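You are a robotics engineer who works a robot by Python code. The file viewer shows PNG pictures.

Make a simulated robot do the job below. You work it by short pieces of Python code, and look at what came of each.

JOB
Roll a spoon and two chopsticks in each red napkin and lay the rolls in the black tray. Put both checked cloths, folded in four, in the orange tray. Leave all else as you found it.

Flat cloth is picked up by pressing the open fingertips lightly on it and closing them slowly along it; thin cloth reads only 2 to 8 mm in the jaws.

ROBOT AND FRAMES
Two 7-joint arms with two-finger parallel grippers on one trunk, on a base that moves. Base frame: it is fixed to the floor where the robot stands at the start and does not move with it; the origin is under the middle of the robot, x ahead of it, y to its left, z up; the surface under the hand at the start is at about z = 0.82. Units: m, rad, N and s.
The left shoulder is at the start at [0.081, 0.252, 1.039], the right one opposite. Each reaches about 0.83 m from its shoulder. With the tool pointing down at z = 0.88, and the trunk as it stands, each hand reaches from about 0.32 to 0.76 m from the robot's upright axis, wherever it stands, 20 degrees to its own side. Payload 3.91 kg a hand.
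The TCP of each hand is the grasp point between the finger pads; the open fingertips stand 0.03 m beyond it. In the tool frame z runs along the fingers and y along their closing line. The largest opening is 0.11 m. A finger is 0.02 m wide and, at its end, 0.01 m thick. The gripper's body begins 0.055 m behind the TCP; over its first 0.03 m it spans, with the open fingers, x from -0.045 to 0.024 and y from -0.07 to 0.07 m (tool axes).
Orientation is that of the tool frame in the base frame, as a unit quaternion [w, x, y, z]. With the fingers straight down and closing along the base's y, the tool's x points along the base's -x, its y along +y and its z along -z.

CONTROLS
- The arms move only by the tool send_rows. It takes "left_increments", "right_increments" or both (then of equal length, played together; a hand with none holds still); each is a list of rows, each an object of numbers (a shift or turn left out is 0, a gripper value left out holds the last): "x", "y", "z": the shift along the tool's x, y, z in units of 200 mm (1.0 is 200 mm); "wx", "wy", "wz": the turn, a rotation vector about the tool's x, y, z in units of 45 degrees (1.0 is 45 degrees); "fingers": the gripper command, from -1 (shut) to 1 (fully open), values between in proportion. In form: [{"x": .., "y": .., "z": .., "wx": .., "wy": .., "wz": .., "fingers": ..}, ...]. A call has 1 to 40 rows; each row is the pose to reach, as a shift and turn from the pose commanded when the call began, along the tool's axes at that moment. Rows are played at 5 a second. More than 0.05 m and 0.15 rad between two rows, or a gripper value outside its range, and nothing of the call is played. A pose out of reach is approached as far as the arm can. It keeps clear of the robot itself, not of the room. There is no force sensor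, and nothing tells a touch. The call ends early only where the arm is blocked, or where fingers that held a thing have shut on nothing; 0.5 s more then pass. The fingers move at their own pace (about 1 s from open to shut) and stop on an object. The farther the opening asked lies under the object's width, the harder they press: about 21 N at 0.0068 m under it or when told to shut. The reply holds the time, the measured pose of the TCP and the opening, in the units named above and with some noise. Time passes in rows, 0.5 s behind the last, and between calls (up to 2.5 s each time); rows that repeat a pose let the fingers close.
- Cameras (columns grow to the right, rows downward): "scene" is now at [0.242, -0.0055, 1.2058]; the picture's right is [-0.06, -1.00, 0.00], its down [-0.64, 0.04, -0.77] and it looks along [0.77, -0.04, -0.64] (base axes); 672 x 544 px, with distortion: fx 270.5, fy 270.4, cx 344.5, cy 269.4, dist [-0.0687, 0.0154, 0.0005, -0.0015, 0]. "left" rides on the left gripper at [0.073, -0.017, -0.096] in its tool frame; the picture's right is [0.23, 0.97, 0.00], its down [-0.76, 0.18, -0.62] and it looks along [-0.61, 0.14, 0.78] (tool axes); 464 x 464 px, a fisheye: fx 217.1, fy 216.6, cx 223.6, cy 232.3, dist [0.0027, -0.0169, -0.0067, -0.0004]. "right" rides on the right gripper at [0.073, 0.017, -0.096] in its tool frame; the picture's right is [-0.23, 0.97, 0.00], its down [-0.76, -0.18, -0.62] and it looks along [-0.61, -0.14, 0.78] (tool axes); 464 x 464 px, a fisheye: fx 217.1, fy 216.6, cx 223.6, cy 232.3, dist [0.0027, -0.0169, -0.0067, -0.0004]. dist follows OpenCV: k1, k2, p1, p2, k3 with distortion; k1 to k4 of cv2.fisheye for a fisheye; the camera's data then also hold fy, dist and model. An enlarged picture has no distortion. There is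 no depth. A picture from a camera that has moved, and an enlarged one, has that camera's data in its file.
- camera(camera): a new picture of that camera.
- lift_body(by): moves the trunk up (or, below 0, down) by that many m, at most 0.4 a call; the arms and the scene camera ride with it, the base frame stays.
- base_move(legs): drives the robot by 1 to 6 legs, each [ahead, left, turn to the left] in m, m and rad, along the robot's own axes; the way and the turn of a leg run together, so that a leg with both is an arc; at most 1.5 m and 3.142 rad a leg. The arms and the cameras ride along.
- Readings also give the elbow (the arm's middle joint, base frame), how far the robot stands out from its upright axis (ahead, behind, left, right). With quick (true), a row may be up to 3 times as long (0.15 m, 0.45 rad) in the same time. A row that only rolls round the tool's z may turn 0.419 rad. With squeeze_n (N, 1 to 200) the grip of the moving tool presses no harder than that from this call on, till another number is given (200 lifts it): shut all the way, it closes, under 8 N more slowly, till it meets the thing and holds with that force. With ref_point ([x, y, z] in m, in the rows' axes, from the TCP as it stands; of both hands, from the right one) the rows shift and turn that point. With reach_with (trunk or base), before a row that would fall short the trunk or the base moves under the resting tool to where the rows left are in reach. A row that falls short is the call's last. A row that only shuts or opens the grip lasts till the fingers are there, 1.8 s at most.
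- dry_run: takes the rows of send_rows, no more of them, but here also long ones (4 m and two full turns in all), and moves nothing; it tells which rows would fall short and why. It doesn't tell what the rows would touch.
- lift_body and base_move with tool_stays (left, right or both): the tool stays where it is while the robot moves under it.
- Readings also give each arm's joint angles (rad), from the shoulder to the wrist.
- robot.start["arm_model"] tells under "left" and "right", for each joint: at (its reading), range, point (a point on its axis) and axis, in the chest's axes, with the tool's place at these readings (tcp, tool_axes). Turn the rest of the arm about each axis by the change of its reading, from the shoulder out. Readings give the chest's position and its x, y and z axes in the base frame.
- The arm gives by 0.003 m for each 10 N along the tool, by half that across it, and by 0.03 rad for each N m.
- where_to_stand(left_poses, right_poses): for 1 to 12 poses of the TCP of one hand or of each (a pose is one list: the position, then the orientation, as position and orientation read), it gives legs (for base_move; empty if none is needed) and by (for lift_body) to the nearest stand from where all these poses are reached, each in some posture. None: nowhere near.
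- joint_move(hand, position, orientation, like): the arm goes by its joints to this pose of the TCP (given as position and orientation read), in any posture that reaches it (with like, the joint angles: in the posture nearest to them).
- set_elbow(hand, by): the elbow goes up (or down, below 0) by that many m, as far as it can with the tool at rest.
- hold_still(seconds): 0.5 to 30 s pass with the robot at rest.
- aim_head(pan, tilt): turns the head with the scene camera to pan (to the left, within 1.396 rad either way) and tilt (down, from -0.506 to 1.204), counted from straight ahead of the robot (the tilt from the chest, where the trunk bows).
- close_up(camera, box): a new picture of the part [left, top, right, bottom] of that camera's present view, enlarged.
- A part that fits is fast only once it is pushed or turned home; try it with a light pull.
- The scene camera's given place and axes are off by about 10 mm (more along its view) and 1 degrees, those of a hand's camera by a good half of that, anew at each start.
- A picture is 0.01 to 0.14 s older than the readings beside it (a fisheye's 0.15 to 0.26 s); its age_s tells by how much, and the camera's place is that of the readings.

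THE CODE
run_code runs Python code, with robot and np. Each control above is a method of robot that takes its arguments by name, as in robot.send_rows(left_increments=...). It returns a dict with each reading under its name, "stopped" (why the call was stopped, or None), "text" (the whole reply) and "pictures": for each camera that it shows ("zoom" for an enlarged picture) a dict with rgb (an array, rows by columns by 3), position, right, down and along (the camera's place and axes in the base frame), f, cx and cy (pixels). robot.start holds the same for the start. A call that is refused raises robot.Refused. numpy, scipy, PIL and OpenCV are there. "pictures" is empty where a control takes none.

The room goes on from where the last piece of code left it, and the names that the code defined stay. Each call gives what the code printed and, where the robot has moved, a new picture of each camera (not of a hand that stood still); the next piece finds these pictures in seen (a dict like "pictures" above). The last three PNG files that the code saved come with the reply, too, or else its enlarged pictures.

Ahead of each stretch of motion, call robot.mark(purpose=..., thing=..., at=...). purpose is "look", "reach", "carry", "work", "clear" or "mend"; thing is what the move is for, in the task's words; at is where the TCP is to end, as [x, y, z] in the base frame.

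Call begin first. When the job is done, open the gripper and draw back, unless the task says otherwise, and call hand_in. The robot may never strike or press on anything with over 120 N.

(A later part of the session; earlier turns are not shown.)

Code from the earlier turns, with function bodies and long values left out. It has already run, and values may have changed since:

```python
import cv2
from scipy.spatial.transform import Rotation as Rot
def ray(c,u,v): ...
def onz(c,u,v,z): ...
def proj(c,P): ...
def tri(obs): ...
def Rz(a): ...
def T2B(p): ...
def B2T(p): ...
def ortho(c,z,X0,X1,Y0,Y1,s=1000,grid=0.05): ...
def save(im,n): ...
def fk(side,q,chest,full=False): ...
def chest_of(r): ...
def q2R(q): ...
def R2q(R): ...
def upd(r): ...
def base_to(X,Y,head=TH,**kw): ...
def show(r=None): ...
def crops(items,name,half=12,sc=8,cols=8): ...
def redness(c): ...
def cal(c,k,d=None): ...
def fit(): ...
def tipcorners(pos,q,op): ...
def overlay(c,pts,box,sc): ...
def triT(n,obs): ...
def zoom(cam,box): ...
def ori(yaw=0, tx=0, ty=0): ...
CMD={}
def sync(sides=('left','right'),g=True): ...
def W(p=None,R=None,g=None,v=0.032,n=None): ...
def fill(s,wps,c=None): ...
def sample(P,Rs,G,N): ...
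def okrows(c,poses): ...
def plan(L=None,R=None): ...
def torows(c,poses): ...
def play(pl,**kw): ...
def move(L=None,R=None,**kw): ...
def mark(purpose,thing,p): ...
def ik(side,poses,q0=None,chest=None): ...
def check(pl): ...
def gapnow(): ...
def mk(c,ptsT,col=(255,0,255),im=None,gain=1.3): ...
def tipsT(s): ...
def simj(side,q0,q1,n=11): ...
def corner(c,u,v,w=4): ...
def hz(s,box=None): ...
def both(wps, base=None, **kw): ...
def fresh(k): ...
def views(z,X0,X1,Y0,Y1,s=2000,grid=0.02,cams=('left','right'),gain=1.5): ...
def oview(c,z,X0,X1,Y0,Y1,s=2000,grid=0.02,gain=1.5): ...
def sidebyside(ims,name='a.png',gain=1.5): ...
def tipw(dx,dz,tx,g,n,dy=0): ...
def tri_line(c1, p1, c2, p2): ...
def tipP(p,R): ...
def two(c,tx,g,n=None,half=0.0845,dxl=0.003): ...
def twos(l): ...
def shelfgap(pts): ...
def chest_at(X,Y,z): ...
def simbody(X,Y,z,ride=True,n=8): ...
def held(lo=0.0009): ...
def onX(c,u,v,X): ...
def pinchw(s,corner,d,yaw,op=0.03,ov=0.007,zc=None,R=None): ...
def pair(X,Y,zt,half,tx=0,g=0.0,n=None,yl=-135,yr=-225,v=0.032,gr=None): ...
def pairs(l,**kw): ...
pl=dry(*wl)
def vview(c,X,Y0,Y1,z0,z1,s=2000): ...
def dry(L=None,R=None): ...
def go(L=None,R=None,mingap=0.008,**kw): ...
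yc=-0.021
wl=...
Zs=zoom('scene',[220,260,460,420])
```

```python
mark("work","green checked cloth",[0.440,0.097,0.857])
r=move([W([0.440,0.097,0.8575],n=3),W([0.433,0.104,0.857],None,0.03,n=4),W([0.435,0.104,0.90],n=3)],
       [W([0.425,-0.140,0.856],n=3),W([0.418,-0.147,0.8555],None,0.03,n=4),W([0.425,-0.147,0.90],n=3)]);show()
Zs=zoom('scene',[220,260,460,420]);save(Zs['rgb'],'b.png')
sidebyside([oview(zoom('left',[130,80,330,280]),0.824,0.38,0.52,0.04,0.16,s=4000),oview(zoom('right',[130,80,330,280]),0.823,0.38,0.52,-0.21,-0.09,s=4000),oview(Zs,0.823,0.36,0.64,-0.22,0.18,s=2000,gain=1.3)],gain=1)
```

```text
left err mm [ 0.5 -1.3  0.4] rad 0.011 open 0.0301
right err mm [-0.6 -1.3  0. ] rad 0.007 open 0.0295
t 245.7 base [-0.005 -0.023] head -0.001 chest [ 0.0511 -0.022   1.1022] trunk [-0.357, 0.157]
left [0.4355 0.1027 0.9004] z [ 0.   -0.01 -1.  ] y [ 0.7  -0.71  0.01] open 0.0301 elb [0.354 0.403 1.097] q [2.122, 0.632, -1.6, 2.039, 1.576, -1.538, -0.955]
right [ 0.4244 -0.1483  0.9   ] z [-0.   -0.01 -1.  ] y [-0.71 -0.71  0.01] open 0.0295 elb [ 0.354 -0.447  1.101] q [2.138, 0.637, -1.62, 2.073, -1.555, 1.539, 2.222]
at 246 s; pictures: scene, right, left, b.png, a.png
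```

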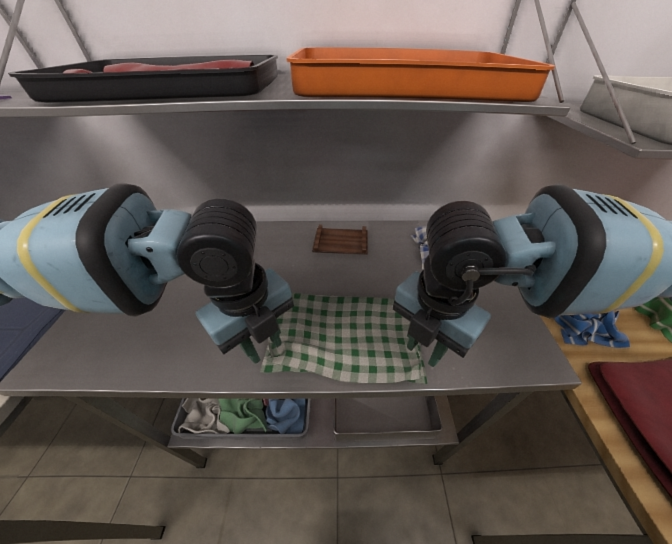

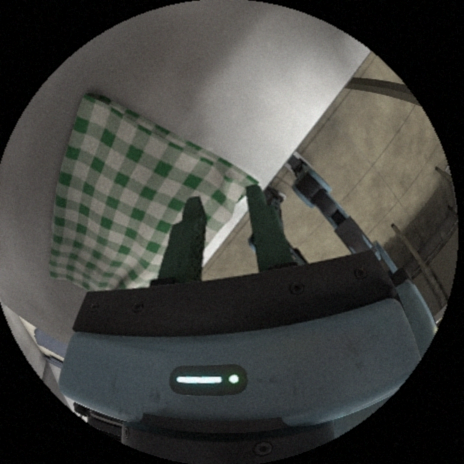

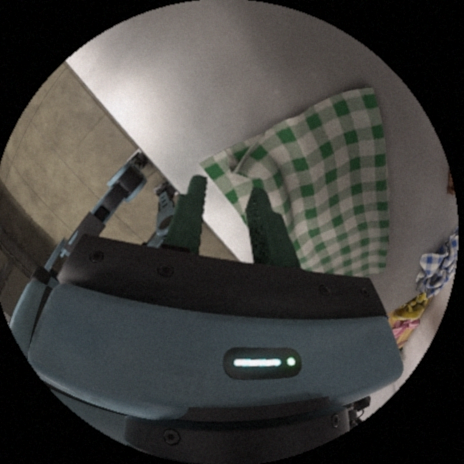

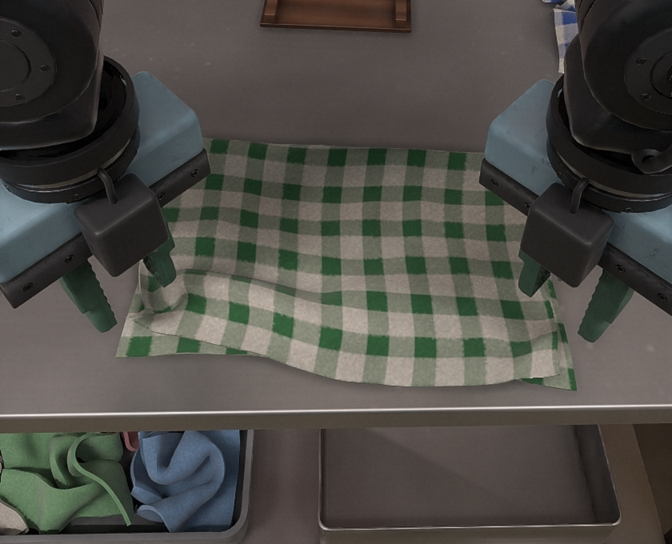

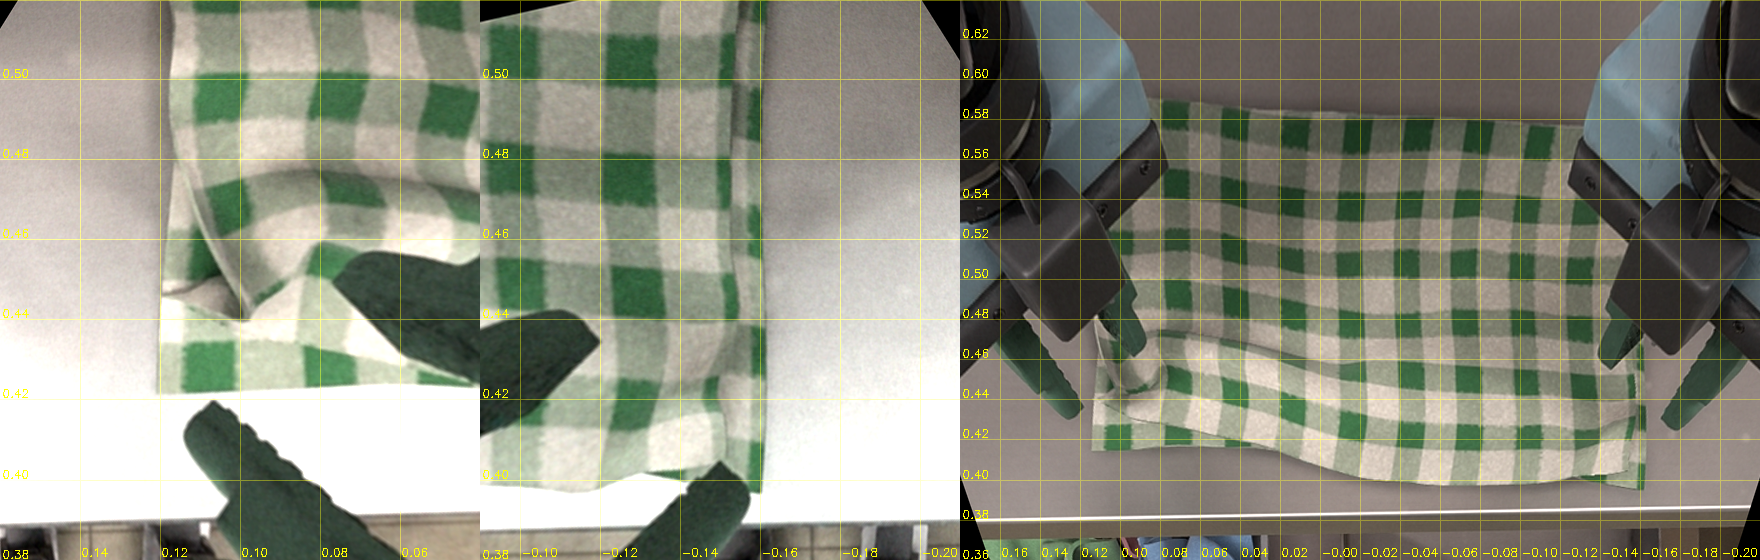

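```python
def duo(c,zt,half,rot=0,g=0.0,tx=0,n=None,lean=9,v=0.03,dl=(0,0,0),dr=(0,0,0)):
    # hands on a line through c; rot=0: left far, right near; rot=90: left at the left
    A=Rot.from_rotvec([0,-np.radians(tx),0]).as_matrix()@Rz(np.radians(rot));u=Rz(np.radians(rot))@np.array([1.,0,0])
    Rl=A@ori(-180,-lean);Rr=A@ori(-180,lean);c=np.array([c[0],c[1],zt])
    return W(tipP(c+half*u+[0.003,0,0.0015]+dl,Rl),Rl,g,v=v,n=n),W(tipP(c-half*u+[-0.003,0,0]+dr,Rr),Rr,g,v=v,n=n)
def duos(l):
    z=[duo(*a[0],**a[1]) if isinstance(a[0],tuple) and isinstance(a[1],dict) else duo(*a) for a in l];return [a for a,b in z],[b for a,b in z]
cg=[0.497,-0.021];hg=0.066
a,b=duo(cg,0.846,hg,g=0.042)
mark("reach","green checked cloth",a['p'])
r=go([W([0.55,0.07,0.893],ori(-165,-5),0.04),a],[W([0.415,-0.125,0.895],ori(-195,5),0.04),b]);show();gapnow()
sidebyside([oview(fresh('left'),0.824,0.50,0.64,-0.18,0.14,s=2500),oview(fresh('right'),0.823,0.37,0.51,-0.18,0.14,s=2500)],gain=1)
```

```text
9 rows: every row is in reach
left min shelf gap 0.039
right min shelf gap 0.125
left err mm [-0.2 -2.   0.9] rad 0.008 open 0.0407
right err mm [ 0.3 -1.1 -0.1] rad 0.008 open 0.0427
t 248.1 base [-0.0049 -0.0231] head -0.001 chest [ 0.0509 -0.0221  1.1031] trunk [-0.357, 0.157]
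left [ 0.5705 -0.023   0.878 ] z [-0.16 -0.   -0.99] y [-0.01 -1.    0.  ] open 0.0407 elb [0.401 0.213 1.076] q [2.047, 0.04, -1.571, 1.007, 1.66, -1.627, -2.18]
right [ 0.4236 -0.0221  0.8755] z [ 0.15 -0.01 -0.99] y [-0.   -1.    0.01] open 0.0427 elb [ 0.398 -0.328  1.096] q [2.117, 0.253, -1.679, 1.932, -1.744, 1.491, 1.696]
shelf gaps [np.float64(0.044), np.float64(0.133)]
at 248 s; pictures: scene, right, left, a.png
```

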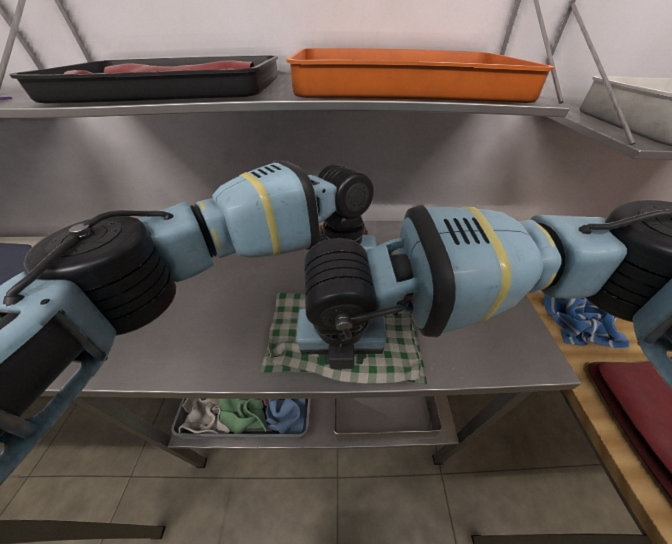

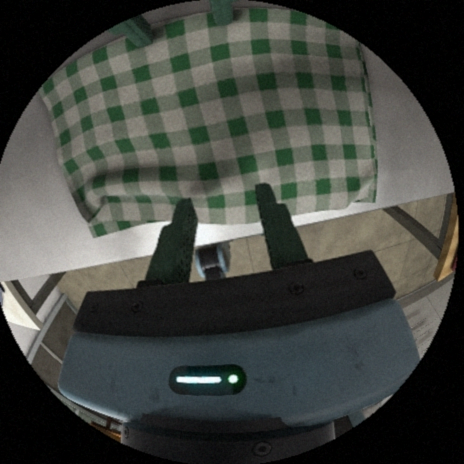

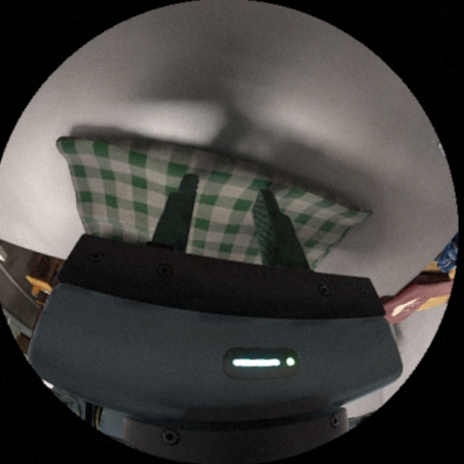

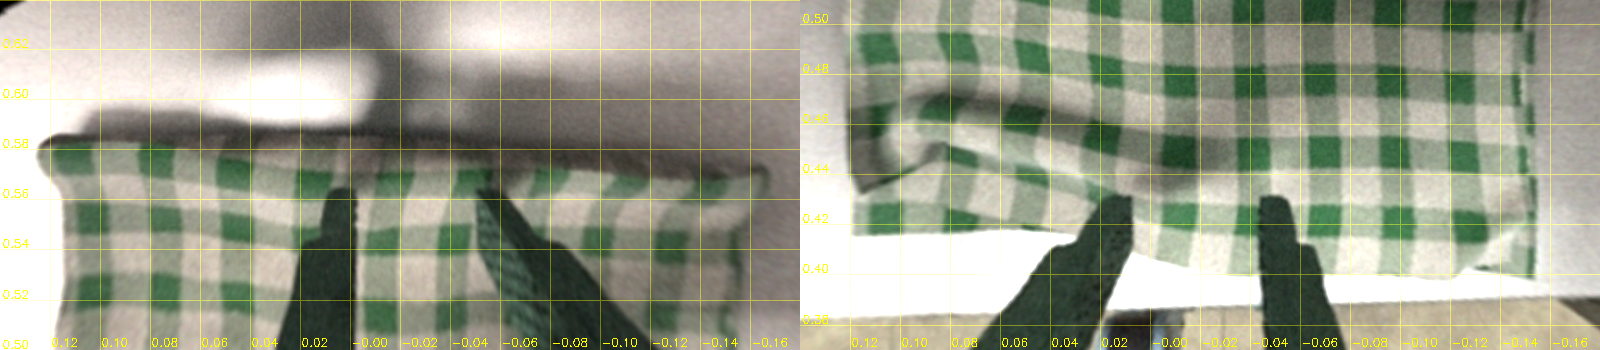

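```python
cg=[0.497,-0.018];kw=dict(dl=np.array([-0.001,-0.0015,0]),dr=np.array([0,0.002,0]))
wl=duos([((cg,0.831,hg),dict(g=0.042,n=2,**kw)),((cg,0.8228,hg),dict(g=0.042,n=2,**kw)),((cg,0.823,hg),dict(g=0.0,n=8,**kw)),((cg,0.823,hg),dict(g=0.0,n=1,**kw))])
mark("reach","green checked cloth",wl[0][-1]['p'])
r=go(*wl);show()
sidebyside([hz('left',[130,80,330,280])['rgb'],hz('right',[130,80,330,280])['rgb']])
```

```text
13 rows: every row is in reach
left min shelf gap 0.052
right min shelf gap 0.134
left err mm [ 0.1 -2.1  3.9] rad 0.005 open 0.0052
right err mm [-1.1 -0.3  2.3] rad 0.008 open 0.0085
t 257.5 base [-0.0049 -0.0231] head -0.001 chest [ 0.0501 -0.0221  1.1036] trunk [-0.357, 0.157]
left [ 0.5697 -0.0216  0.858 ] z [-0.15 -0.   -0.99] y [-0. -1.  0.] open 0.0052 elb [0.4   0.214 1.069] q [2.028, 0.04, -1.613, 1.004, 1.663, -1.583, -2.183]
right [ 0.4222 -0.0163  0.8549] z [ 0.16 -0.   -0.99] y [-0.01 -1.    0.  ] open 0.0085 elb [ 0.399 -0.322  1.085] q [2.086, 0.234, -1.716, 1.916, -1.792, 1.457, 1.716]
at 258 s; pictures: scene, right, left, a.png
```

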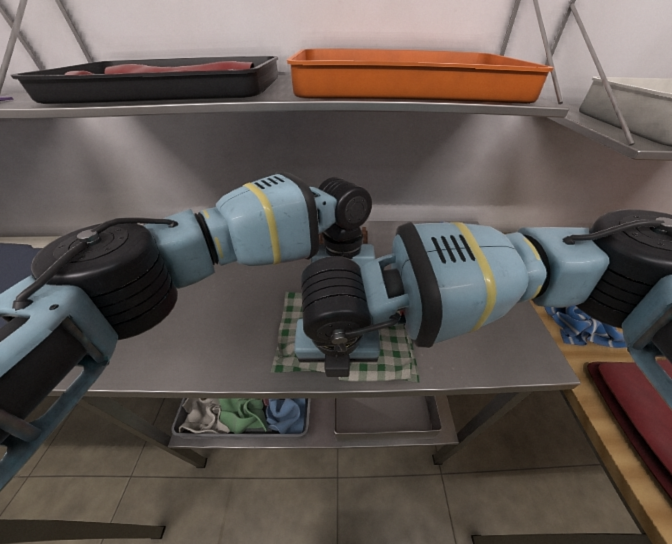

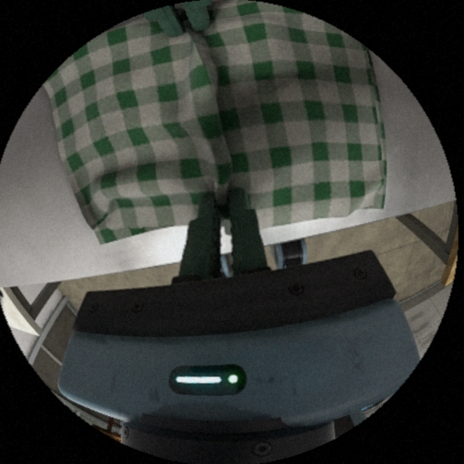

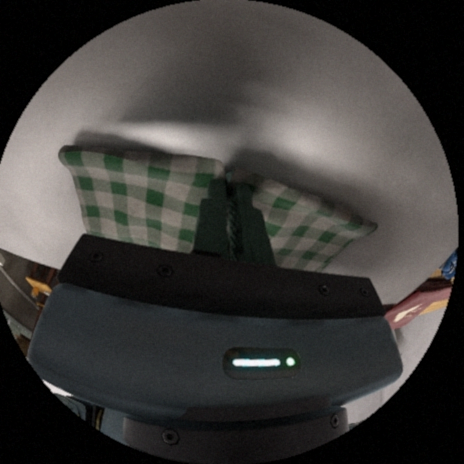

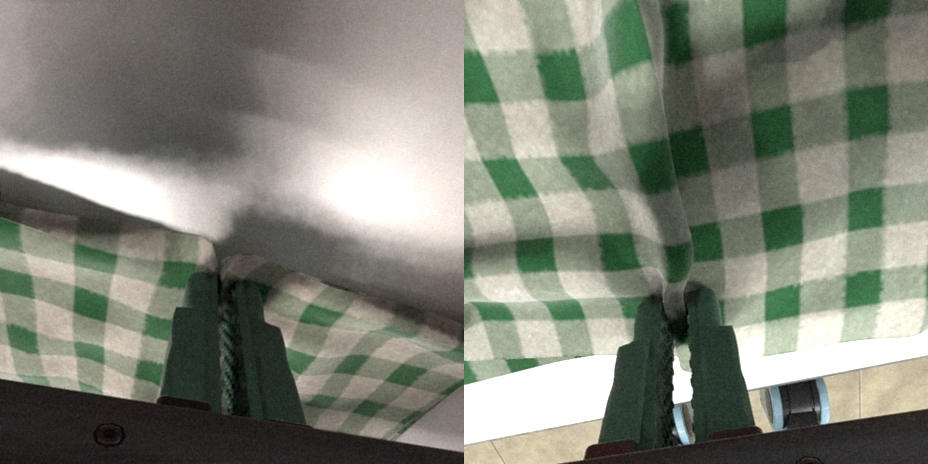

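```python
wl=duos([(([0.485,-0.018],0.86,hg),dict(n=3)),(([0.455,-0.018],0.92,hg),dict(rot=8,n=4)),(([0.45,-0.02],0.98,hg),dict(rot=40,n=6)),(([0.49,-0.023],1.03,hg),dict(rot=90,n=8))])
mark("work","green checked cloth",wl[0][-1]['p'])
r=go(*wl);show();gapnow()
sidebyside([hz('left',[130,80,330,280])['rgb'],zoom('scene',[240,240,440,400])['rgb'],hz('right',[130,80,330,280])['rgb']])
```

```text
21 rows: every row is in reach
left min shelf gap 0.013
right min shelf gap 0.082
left err mm [-0.2 -0.6  1. ] rad 0.008 open 0.0022
right err mm [-0.2 -1.6 -0.3] rad 0.003 open 0.0088
t 262.1 base [-0.0049 -0.0231] head -0.001 chest [ 0.0509 -0.0221  1.1026] trunk [-0.357, 0.157]
left [0.4928 0.0471 1.0621] z [ 0.   -0.16 -0.99] y [ 1. -0.  0.] open 0.0022 elb [0.363 0.352 1.188] q [2.403, 0.463, -1.503, 1.658, 1.915, -1.59, -0.342]
right [ 0.4868 -0.0953  1.0593] z [-0.    0.16 -0.99] y [ 1.  0. -0.] open 0.0088 elb [ 0.374 -0.394  1.148] q [2.253, 0.457, -1.306, 1.688, -1.34, 1.733, -0.283]
shelf gaps [np.float64(0.077), np.float64(0.082)]
at 262 s; pictures: scene, right, left, a.png
```

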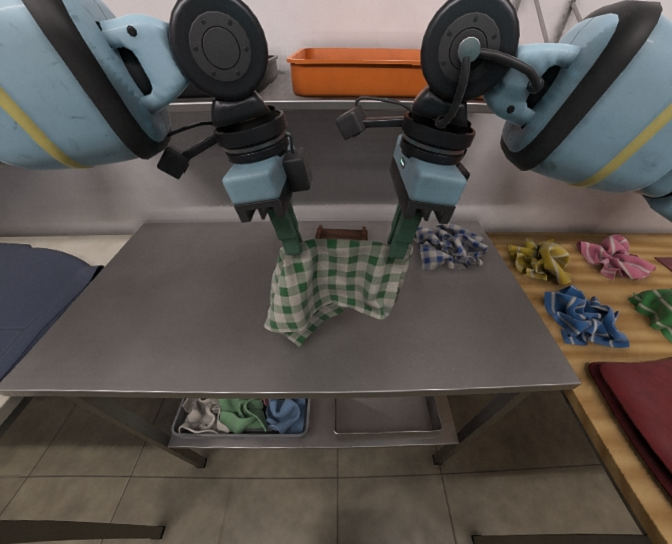

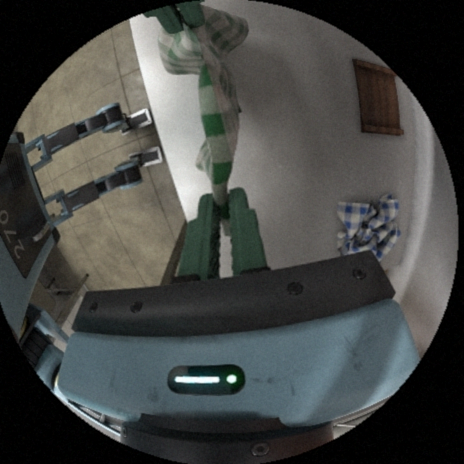

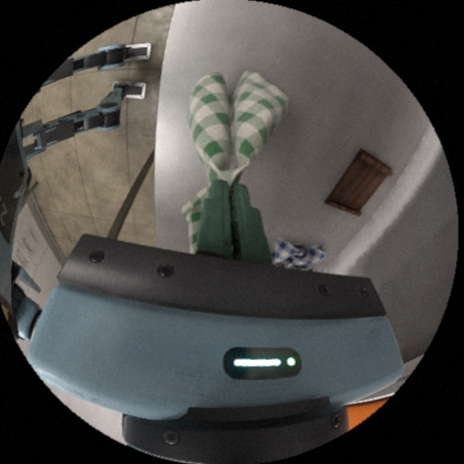

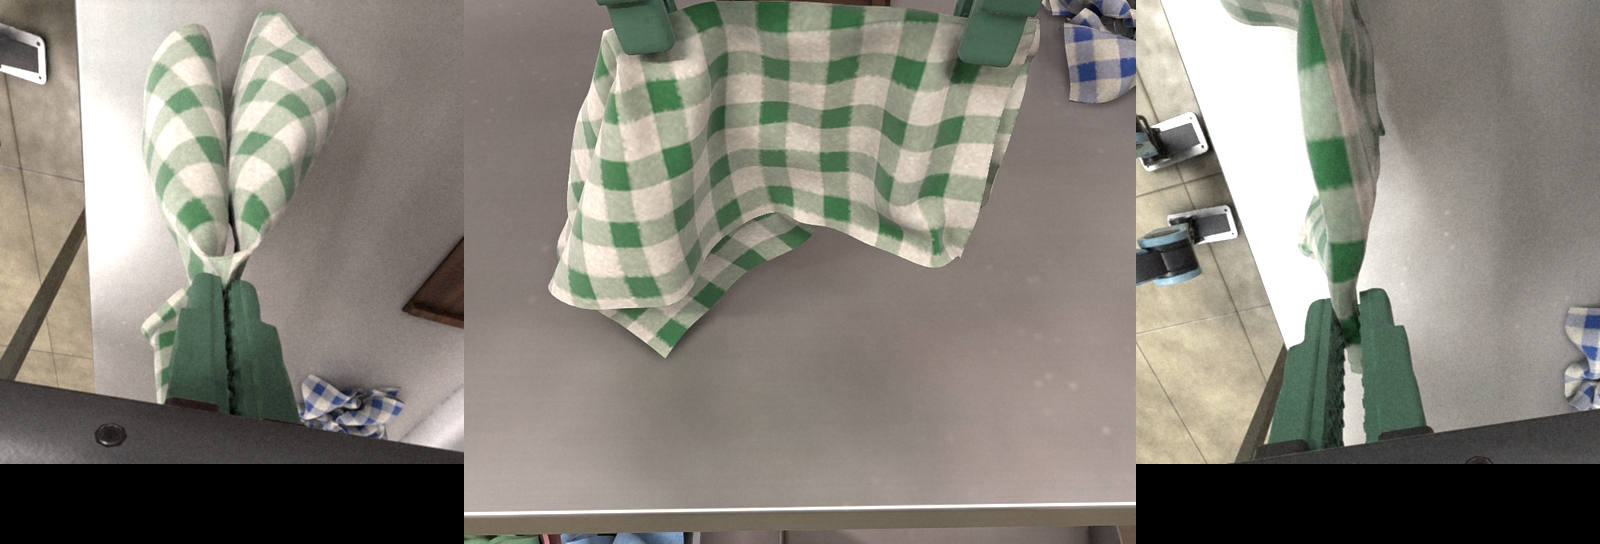

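```python
Zs=zoom('scene',[250,235,425,365]);ZL=zoom('left',[160,55,310,265]);ZR=zoom('right',[140,0,270,210])
sidebyside([cv2.resize(ZL['rgb'],None,fx=1.6,fy=1.6),cv2.resize(ZR['rgb'],None,fx=1.6,fy=1.6)],'a.png',1.4)
sidebyside([cv2.resize(Zs['rgb'],None,fx=1.5,fy=1.5)],'b.png',1.4)
cS=fresh('scene');cL=fresh('left');triT('low corner',[(cS,299,346),(cL,181,210)])
```

```text
low corner [0.4239 0.008  0.9737] [0.0461, 0.0461]
at 263 s; pictures: a.png, b.png
```

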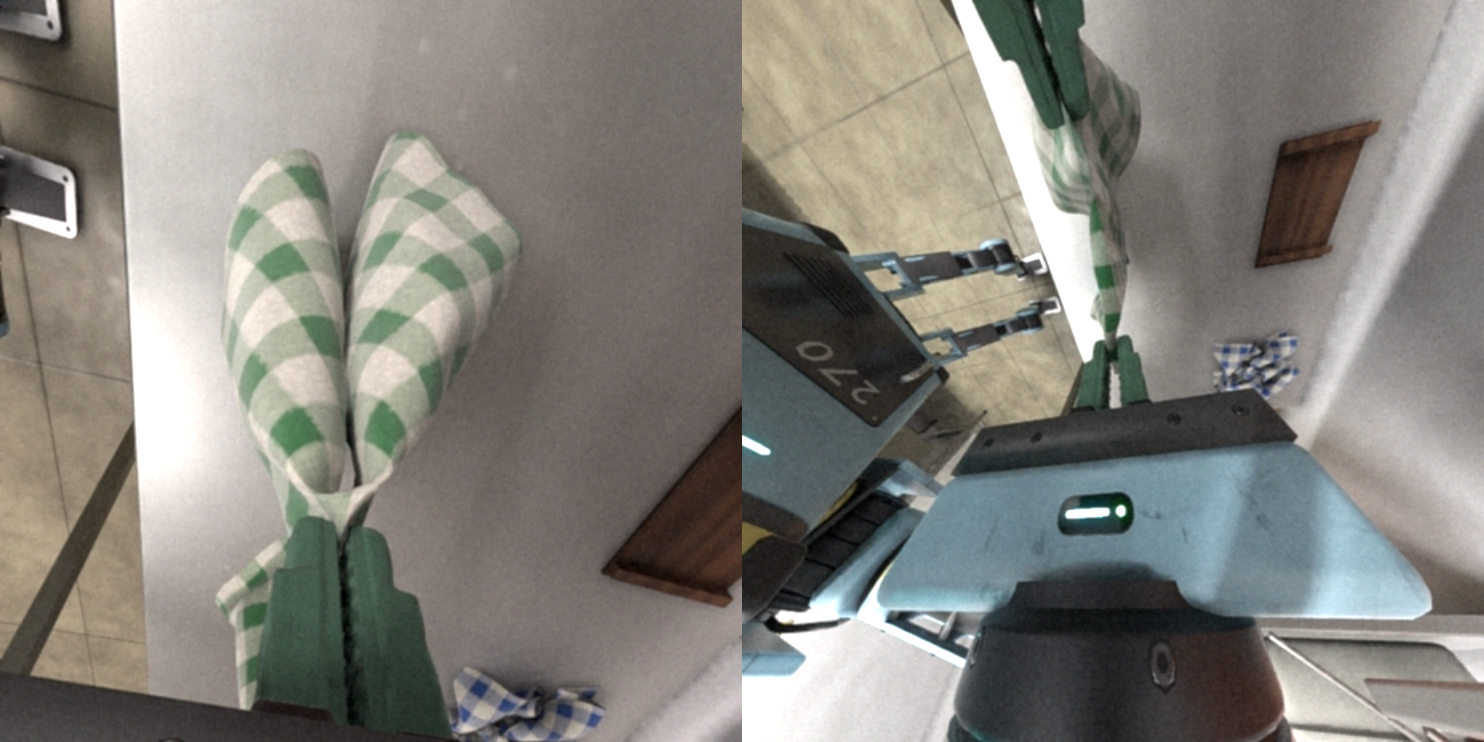

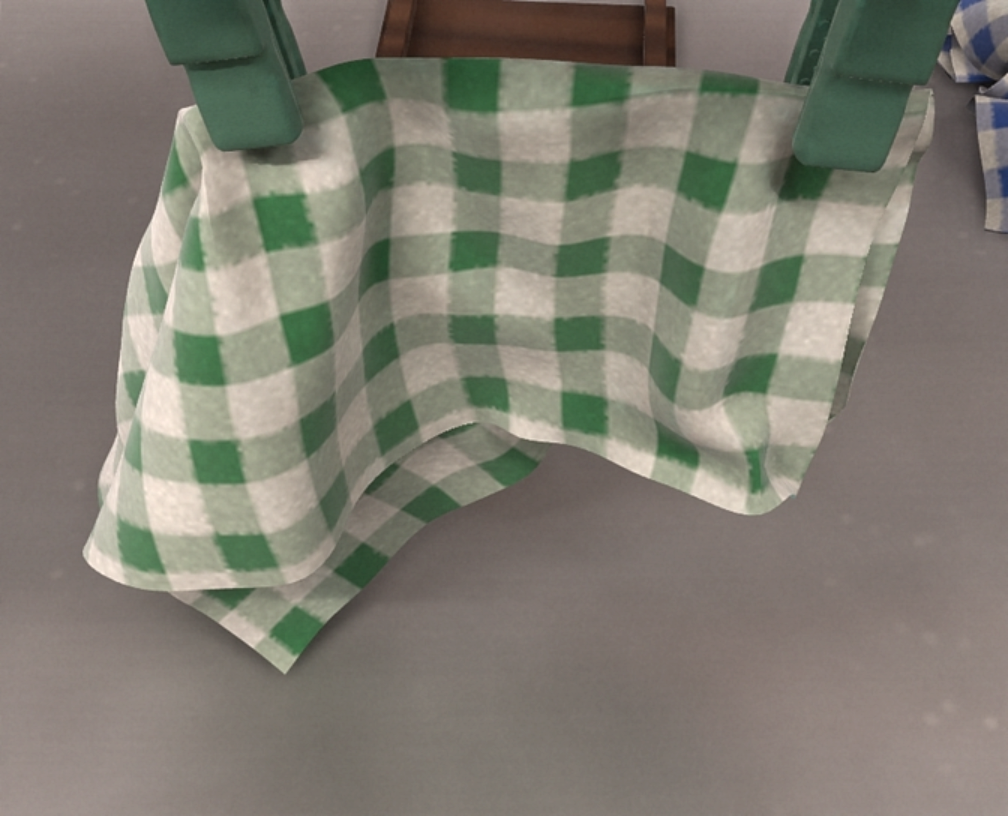

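```python
wl=duos([(([0.495,-0.13],0.97,hg),dict(rot=90,n=5)),(([0.50,-0.235],0.875,hg),dict(rot=90,n=6))])
mark("mend","green checked cloth",wl[0][-1]['p'])
r=go(*wl);show()
cL=fresh('left')
sidebyside([zoom('left',[130,20,340,230])['rgb'],zoom('scene',[280,260,500,400])['rgb']]);save(oview(cL,0.824,0.38,0.64,-0.20,0.12,s=2500),'b.png')
```

```text
11 rows: every row is in reach
left min shelf gap 0.068
right min shelf gap 0.069
left err mm [-0.7 -1.6  1.5] rad 0.008 open 0.0022
right err mm [-1.  -1.7  0.8] rad 0.005 open 0.0088
t 265.5 base [-0.0049 -0.0231] head -0.001 chest [ 0.0507 -0.022   1.1041] trunk [-0.357, 0.157]
left [ 0.5023 -0.1659  0.9076] z [ 0.   -0.16 -0.99] y [ 1. -0.  0.] open 0.0022 elb [0.392 0.153 1.112] q [2.161, -0.145, -1.658, 1.169, 1.703, -1.351, -0.274]
right [ 0.496  -0.3074  0.9054] z [ 0.    0.16 -0.99] y [ 1. -0.  0.] open 0.0088 elb [ 0.266 -0.542  1.066] q [1.923, 1.019, -1.351, 1.859, -1.536, 1.546, -0.738]
at 266 s; pictures: scene, right, left, a.png, b.png
```

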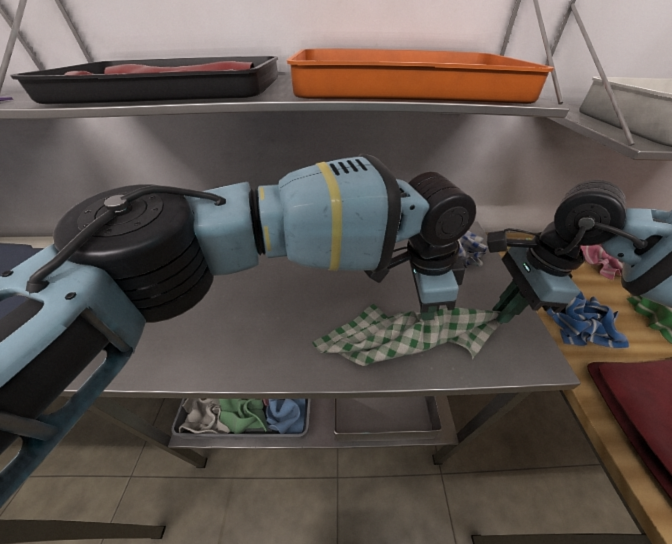

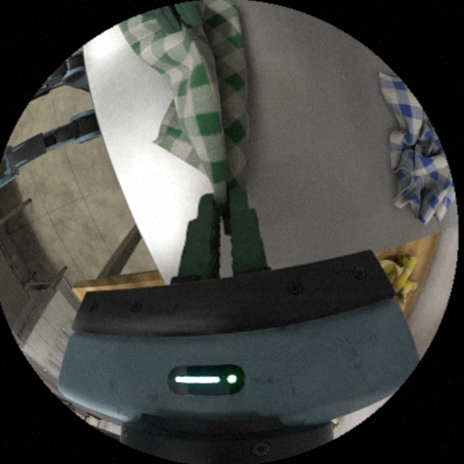

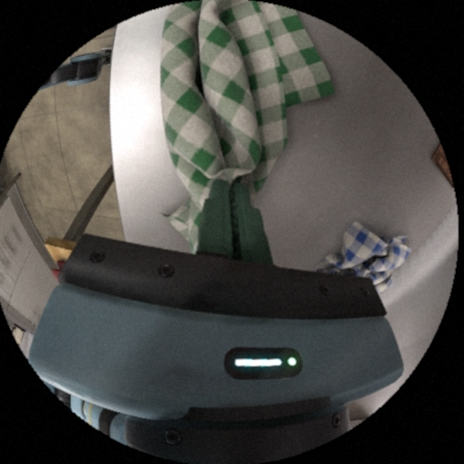

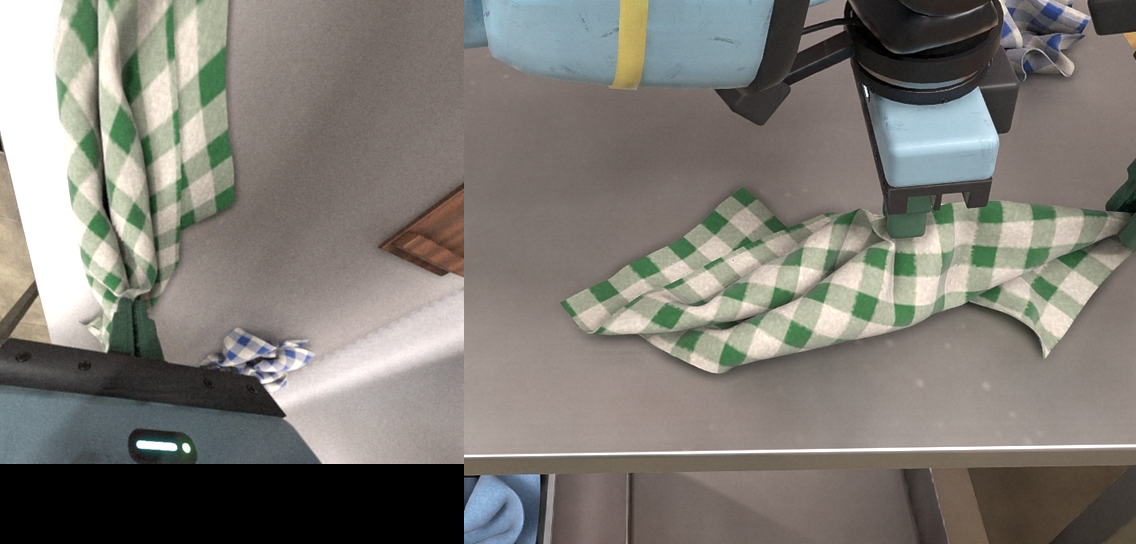

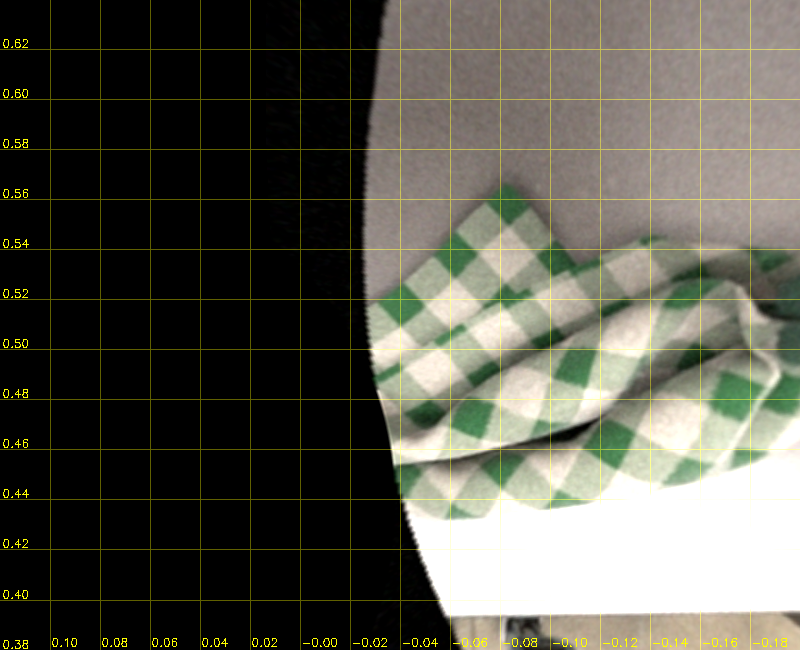

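```python
Z1=zoom('scene',[305,295,405,375]);Z2=zoom('scene',[425,295,515,370]);Z3=zoom('right',[135,100,225,190])
sidebyside([cv2.resize(Z1['rgb'],None,fx=1.7,fy=1.7,interpolation=cv2.INTER_CUBIC)],'a.png',1.5);sidebyside([Z2['rgb'],Z3['rgb']],'b.png',1.5)
```

```text
at 266 s; pictures: a.png, b.png
```

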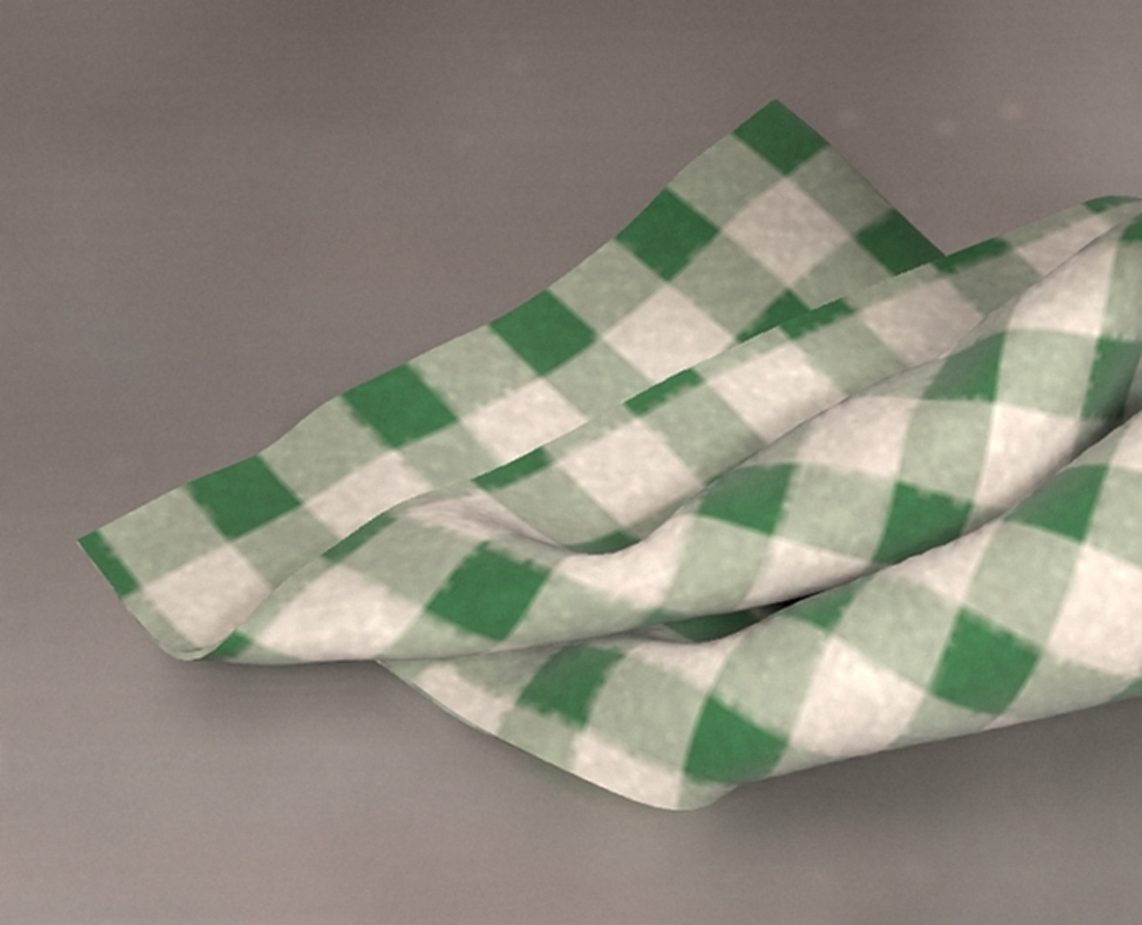

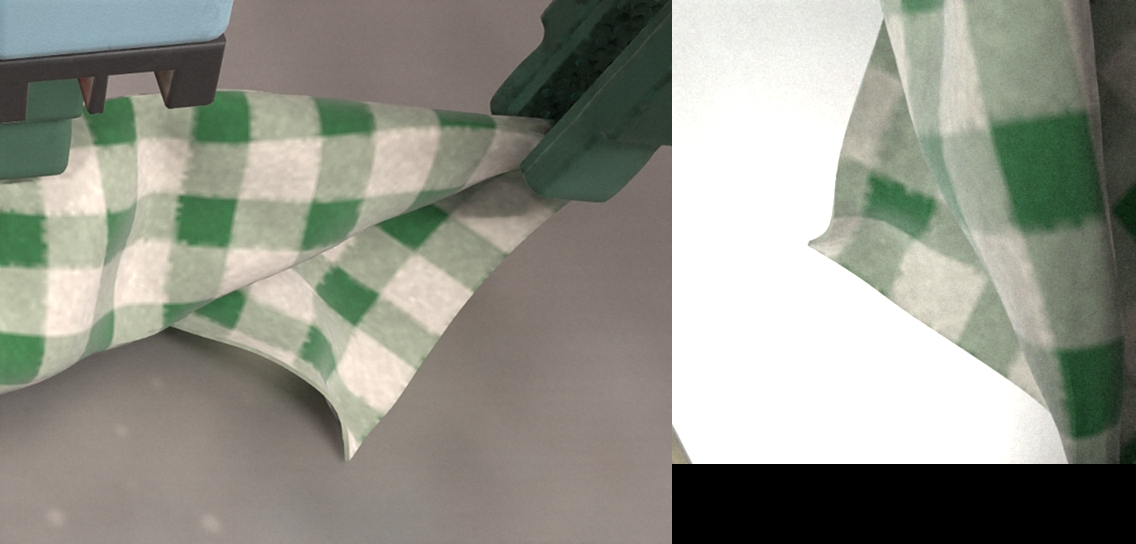

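```python
B2c=B2T(onz(Z1,79/1.7,540/1.7,0.822));print(B2c,B2T(onz(Z1,776/1.7,100/1.7,0.824)),B2T(onz(Z1,190/1.7,655/1.7,0.826)))
mark("mend","green checked cloth",[0.485,0.005,0.872])
Rr=CMD['right']
r=go([W(CMD['left']['p']-[0,0,0.012],None,0.024,n=3),W([0.50,-0.13,0.925],ori(-100,0,-4),0.024,n=3),W([0.487,0.0,0.90],ori(-135),n=6),W([B2c[0]+0.013,B2c[1]-0.012,0.874],ori(-139),n=3)]);show()
cL=fresh('left');sidebyside([oview(zoom('left',[130,90,330,270]),0.824,0.42,0.56,-0.08,0.06,s=4500,grid=0.01,gain=1),zoom('left',[130,90,330,270])['rgb']],gain=1.4)
```

```text
[0.4738 0.0326 0.822 ] [ 0.5631 -0.0862  0.824 ] [0.4515 0.0131 0.826 ]
15 rows: every row is in reach
left min shelf gap 0.076
left err mm [ 0.4 -1.2  0.8] rad 0.011 open 0.0241
t 269.0 base [-0.0049 -0.0231] head -0.001 chest [ 0.0508 -0.0221  1.103 ] trunk [-0.357, 0.157]
left [0.4872 0.0194 0.8748] z [ 0.   -0.01 -1.  ] y [ 0.65 -0.76  0.01] open 0.0241 elb [0.391 0.311 1.107] q [2.157, 0.333, -1.726, 1.691, 1.611, -1.422, -1.082]
right [ 0.4961 -0.3071  0.9052] z [ 0.    0.16 -0.99] y [ 1. -0.  0.] open 0.0088 elb [ 0.266 -0.542  1.069] q [1.953, 1.021, -1.382, 1.857, -1.522, 1.536, -0.737]
at 269 s; pictures: scene, left, a.png
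```

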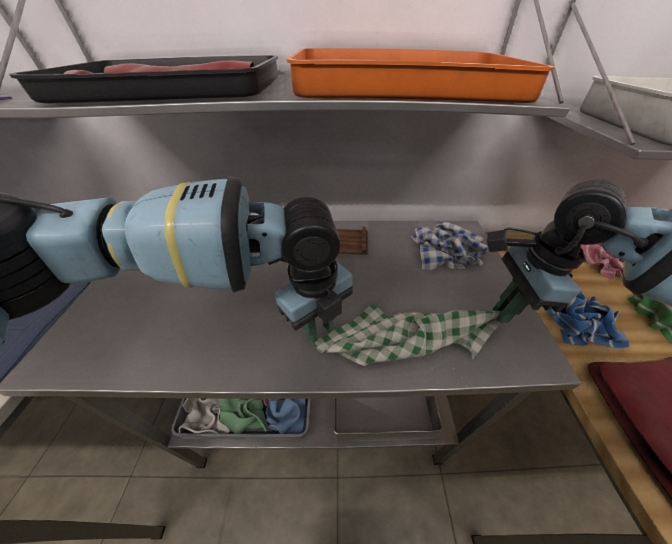

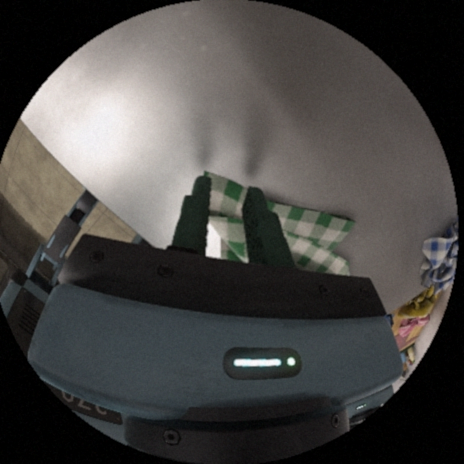

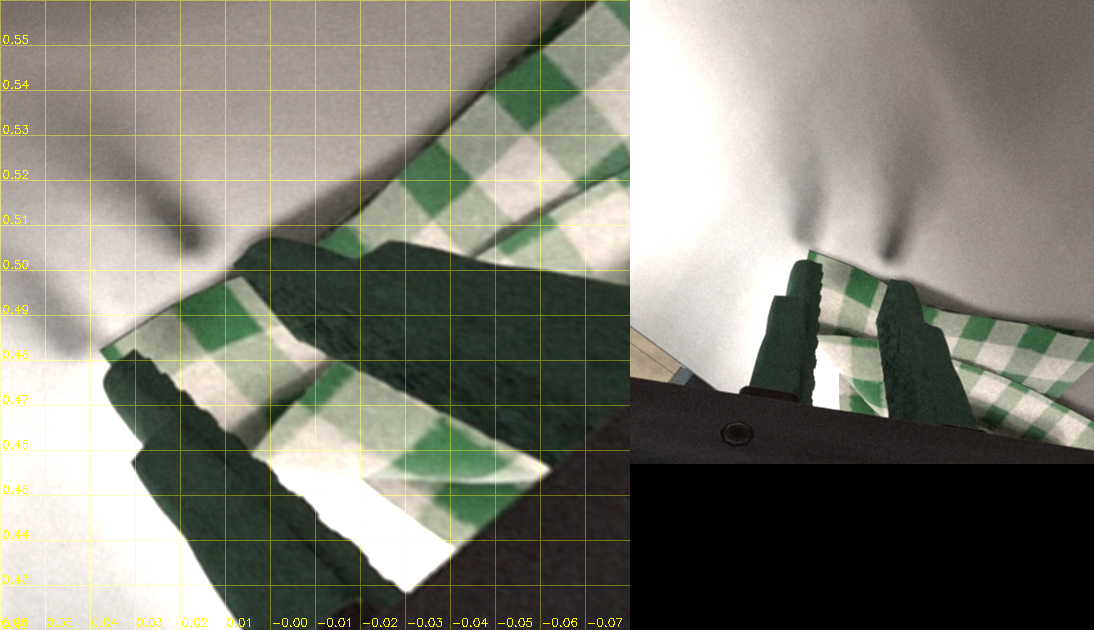

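```python
d=np.array([0.46,-0.89]);w=pinchw('left',np.array([0.482,0.038])+0.007*np.array([-0.89,-0.46])+[0,0.001],d,-153,op=0.025,ov=0.006)
mark("mend","green checked cloth",w[2]['p'])
r=move(w);print(r['left_opening'])
if r['left_opening']>0.0008:
    mark("mend","green checked cloth",[0.62,0.03,0.885])
    r=go([W([0.495,0.015,0.895],n=3),W([0.55,0.02,0.905],n=3),W([0.625,0.02,0.885],ori(-153,15),n=4)])
show();gapnow()
sidebyside([zoom('left',[110,90,330,270])['rgb'],zoom('scene',[280,260,500,400])['rgb']],gain=1.4)
```

```text
left err mm [ 0.2 -1.8  3.8] rad 0.013 open 0.0016
0.0016
10 rows: every row is in reach
left min shelf gap 0.035
left err mm [ 0.2 -2.6  0.6] rad 0.006 open 0.0016
t 274.9 base [-0.0049 -0.023 ] head -0.001 chest [ 0.0509 -0.0221  1.1025] trunk [-0.357, 0.157]
left [0.6252 0.0174 0.8856] z [ 0.26 -0.   -0.96] y [ 0.44 -0.89  0.12] open 0.0016 elb [0.399 0.267 1.112] q [2.175, 0.201, -1.768, 1.274, 1.456, -1.292, -1.564]
right [ 0.4961 -0.307   0.9052] z [ 0.    0.16 -0.99] y [ 1. -0.  0.] open 0.0088 elb [ 0.266 -0.542  1.069] q [1.955, 1.021, -1.382, 1.857, -1.522, 1.538, -0.737]
shelf gaps [np.float64(0.049), np.float64(0.068)]
at 275 s; pictures: scene, left, a.png
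```

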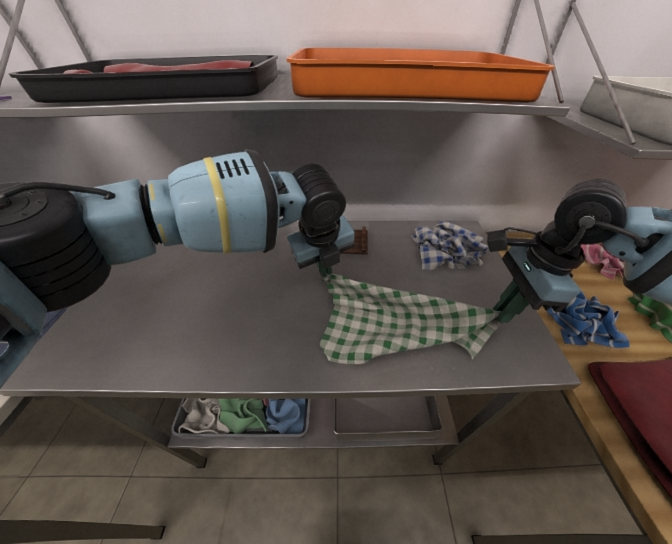

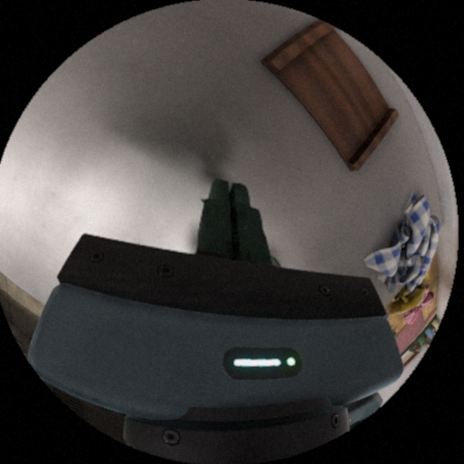

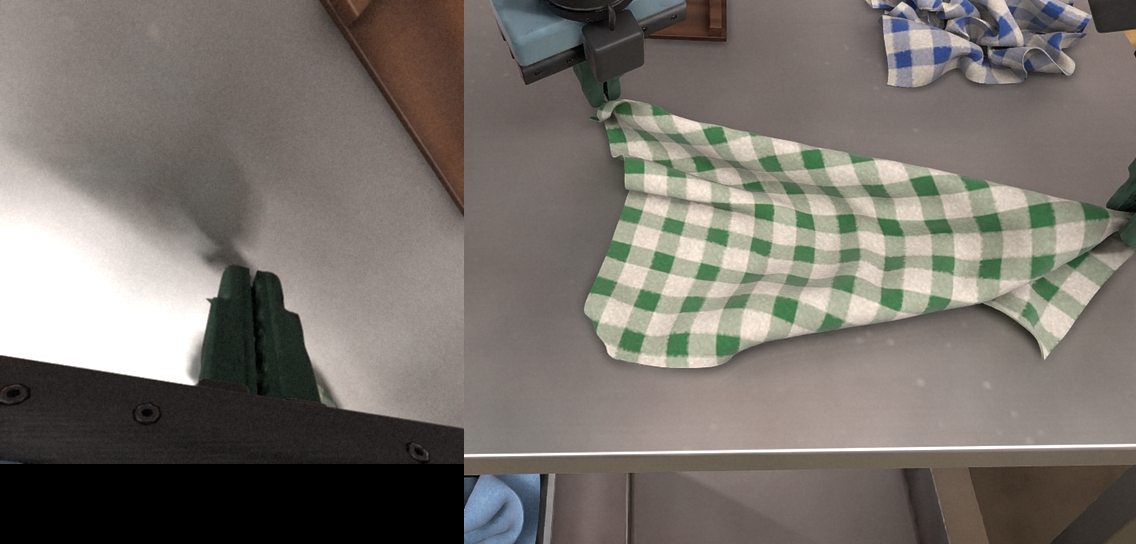

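```python
def tw(p,R,g=0.0,n=None,v=0.03): return W(tipP(p,R),R,g,n=n,v=v)
Lw=[tw([0.55,0.04,0.90],ori(-153,12),n=4),tw([0.47,0.11,1.03],ori(-160,8),n=5),tw([0.45,0.14,1.105],ori(-165,10),n=4),tw([0.46,0.14,1.06],ori(-165,12),n=3),tw([0.55,0.14,0.96],ori(-165,25),n=5),tw([0.66,0.13,0.88],ori(-165,28),n=5)]
Rw=[tw([0.48,-0.275,0.91],ori(-90,3,6),n=4),tw([0.46,-0.21,1.03],ori(-90,8),n=5),tw([0.45,-0.18,1.105],ori(-90,10),n=4),tw([0.455,-0.18,1.06],ori(-90,12),n=3),tw([0.52,-0.18,0.96],ori(-90,20),n=5),tw([0.60,-0.18,0.865],ori(-90,20),n=5)]
mark("mend","green checked cloth",Lw[-1]['p'])
r=go(Lw,Rw);show();gapnow()
Zs=zoom('scene',[220,240,460,410]);sidebyside([Zs['rgb'],oview(Zs,0.823,0.38,0.70,-0.24,0.18,s=1700,gain=1)],gain=1.4)
```

```text
26 rows: every row is in reach
left min shelf gap 0.049
right min shelf gap 0.076
left err mm [ 0.9 -2.1  0.7] rad 0.011 open 0.0016
right err mm [-0.6 -1.3 -0.3] rad 0.005 open 0.0088
t 280.6 base [-0.0049 -0.023 ] head -0.001 chest [ 0.0511 -0.0219  1.1014] trunk [-0.357, 0.157]
left [0.6468 0.1279 0.9072] z [ 0.47 -0.01 -0.88] y [ 0.22 -0.97  0.13] open 0.0016 elb [0.37  0.372 1.112] q [2.185, 0.527, -1.744, 1.55, 1.21, -1.194, -1.761]
right [ 0.5891 -0.1813  0.8929] z [ 0.34 -0.   -0.94] y [ 0.94 -0.    0.34] open 0.0088 elb [ 0.358 -0.44   1.096] q [2.128, 0.611, -1.663, 1.709, -1.876, 1.342, -0.421]
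shelf gaps [np.float64(0.053), np.float64(0.076)]
at 281 s; pictures: scene, right, left, a.png
```

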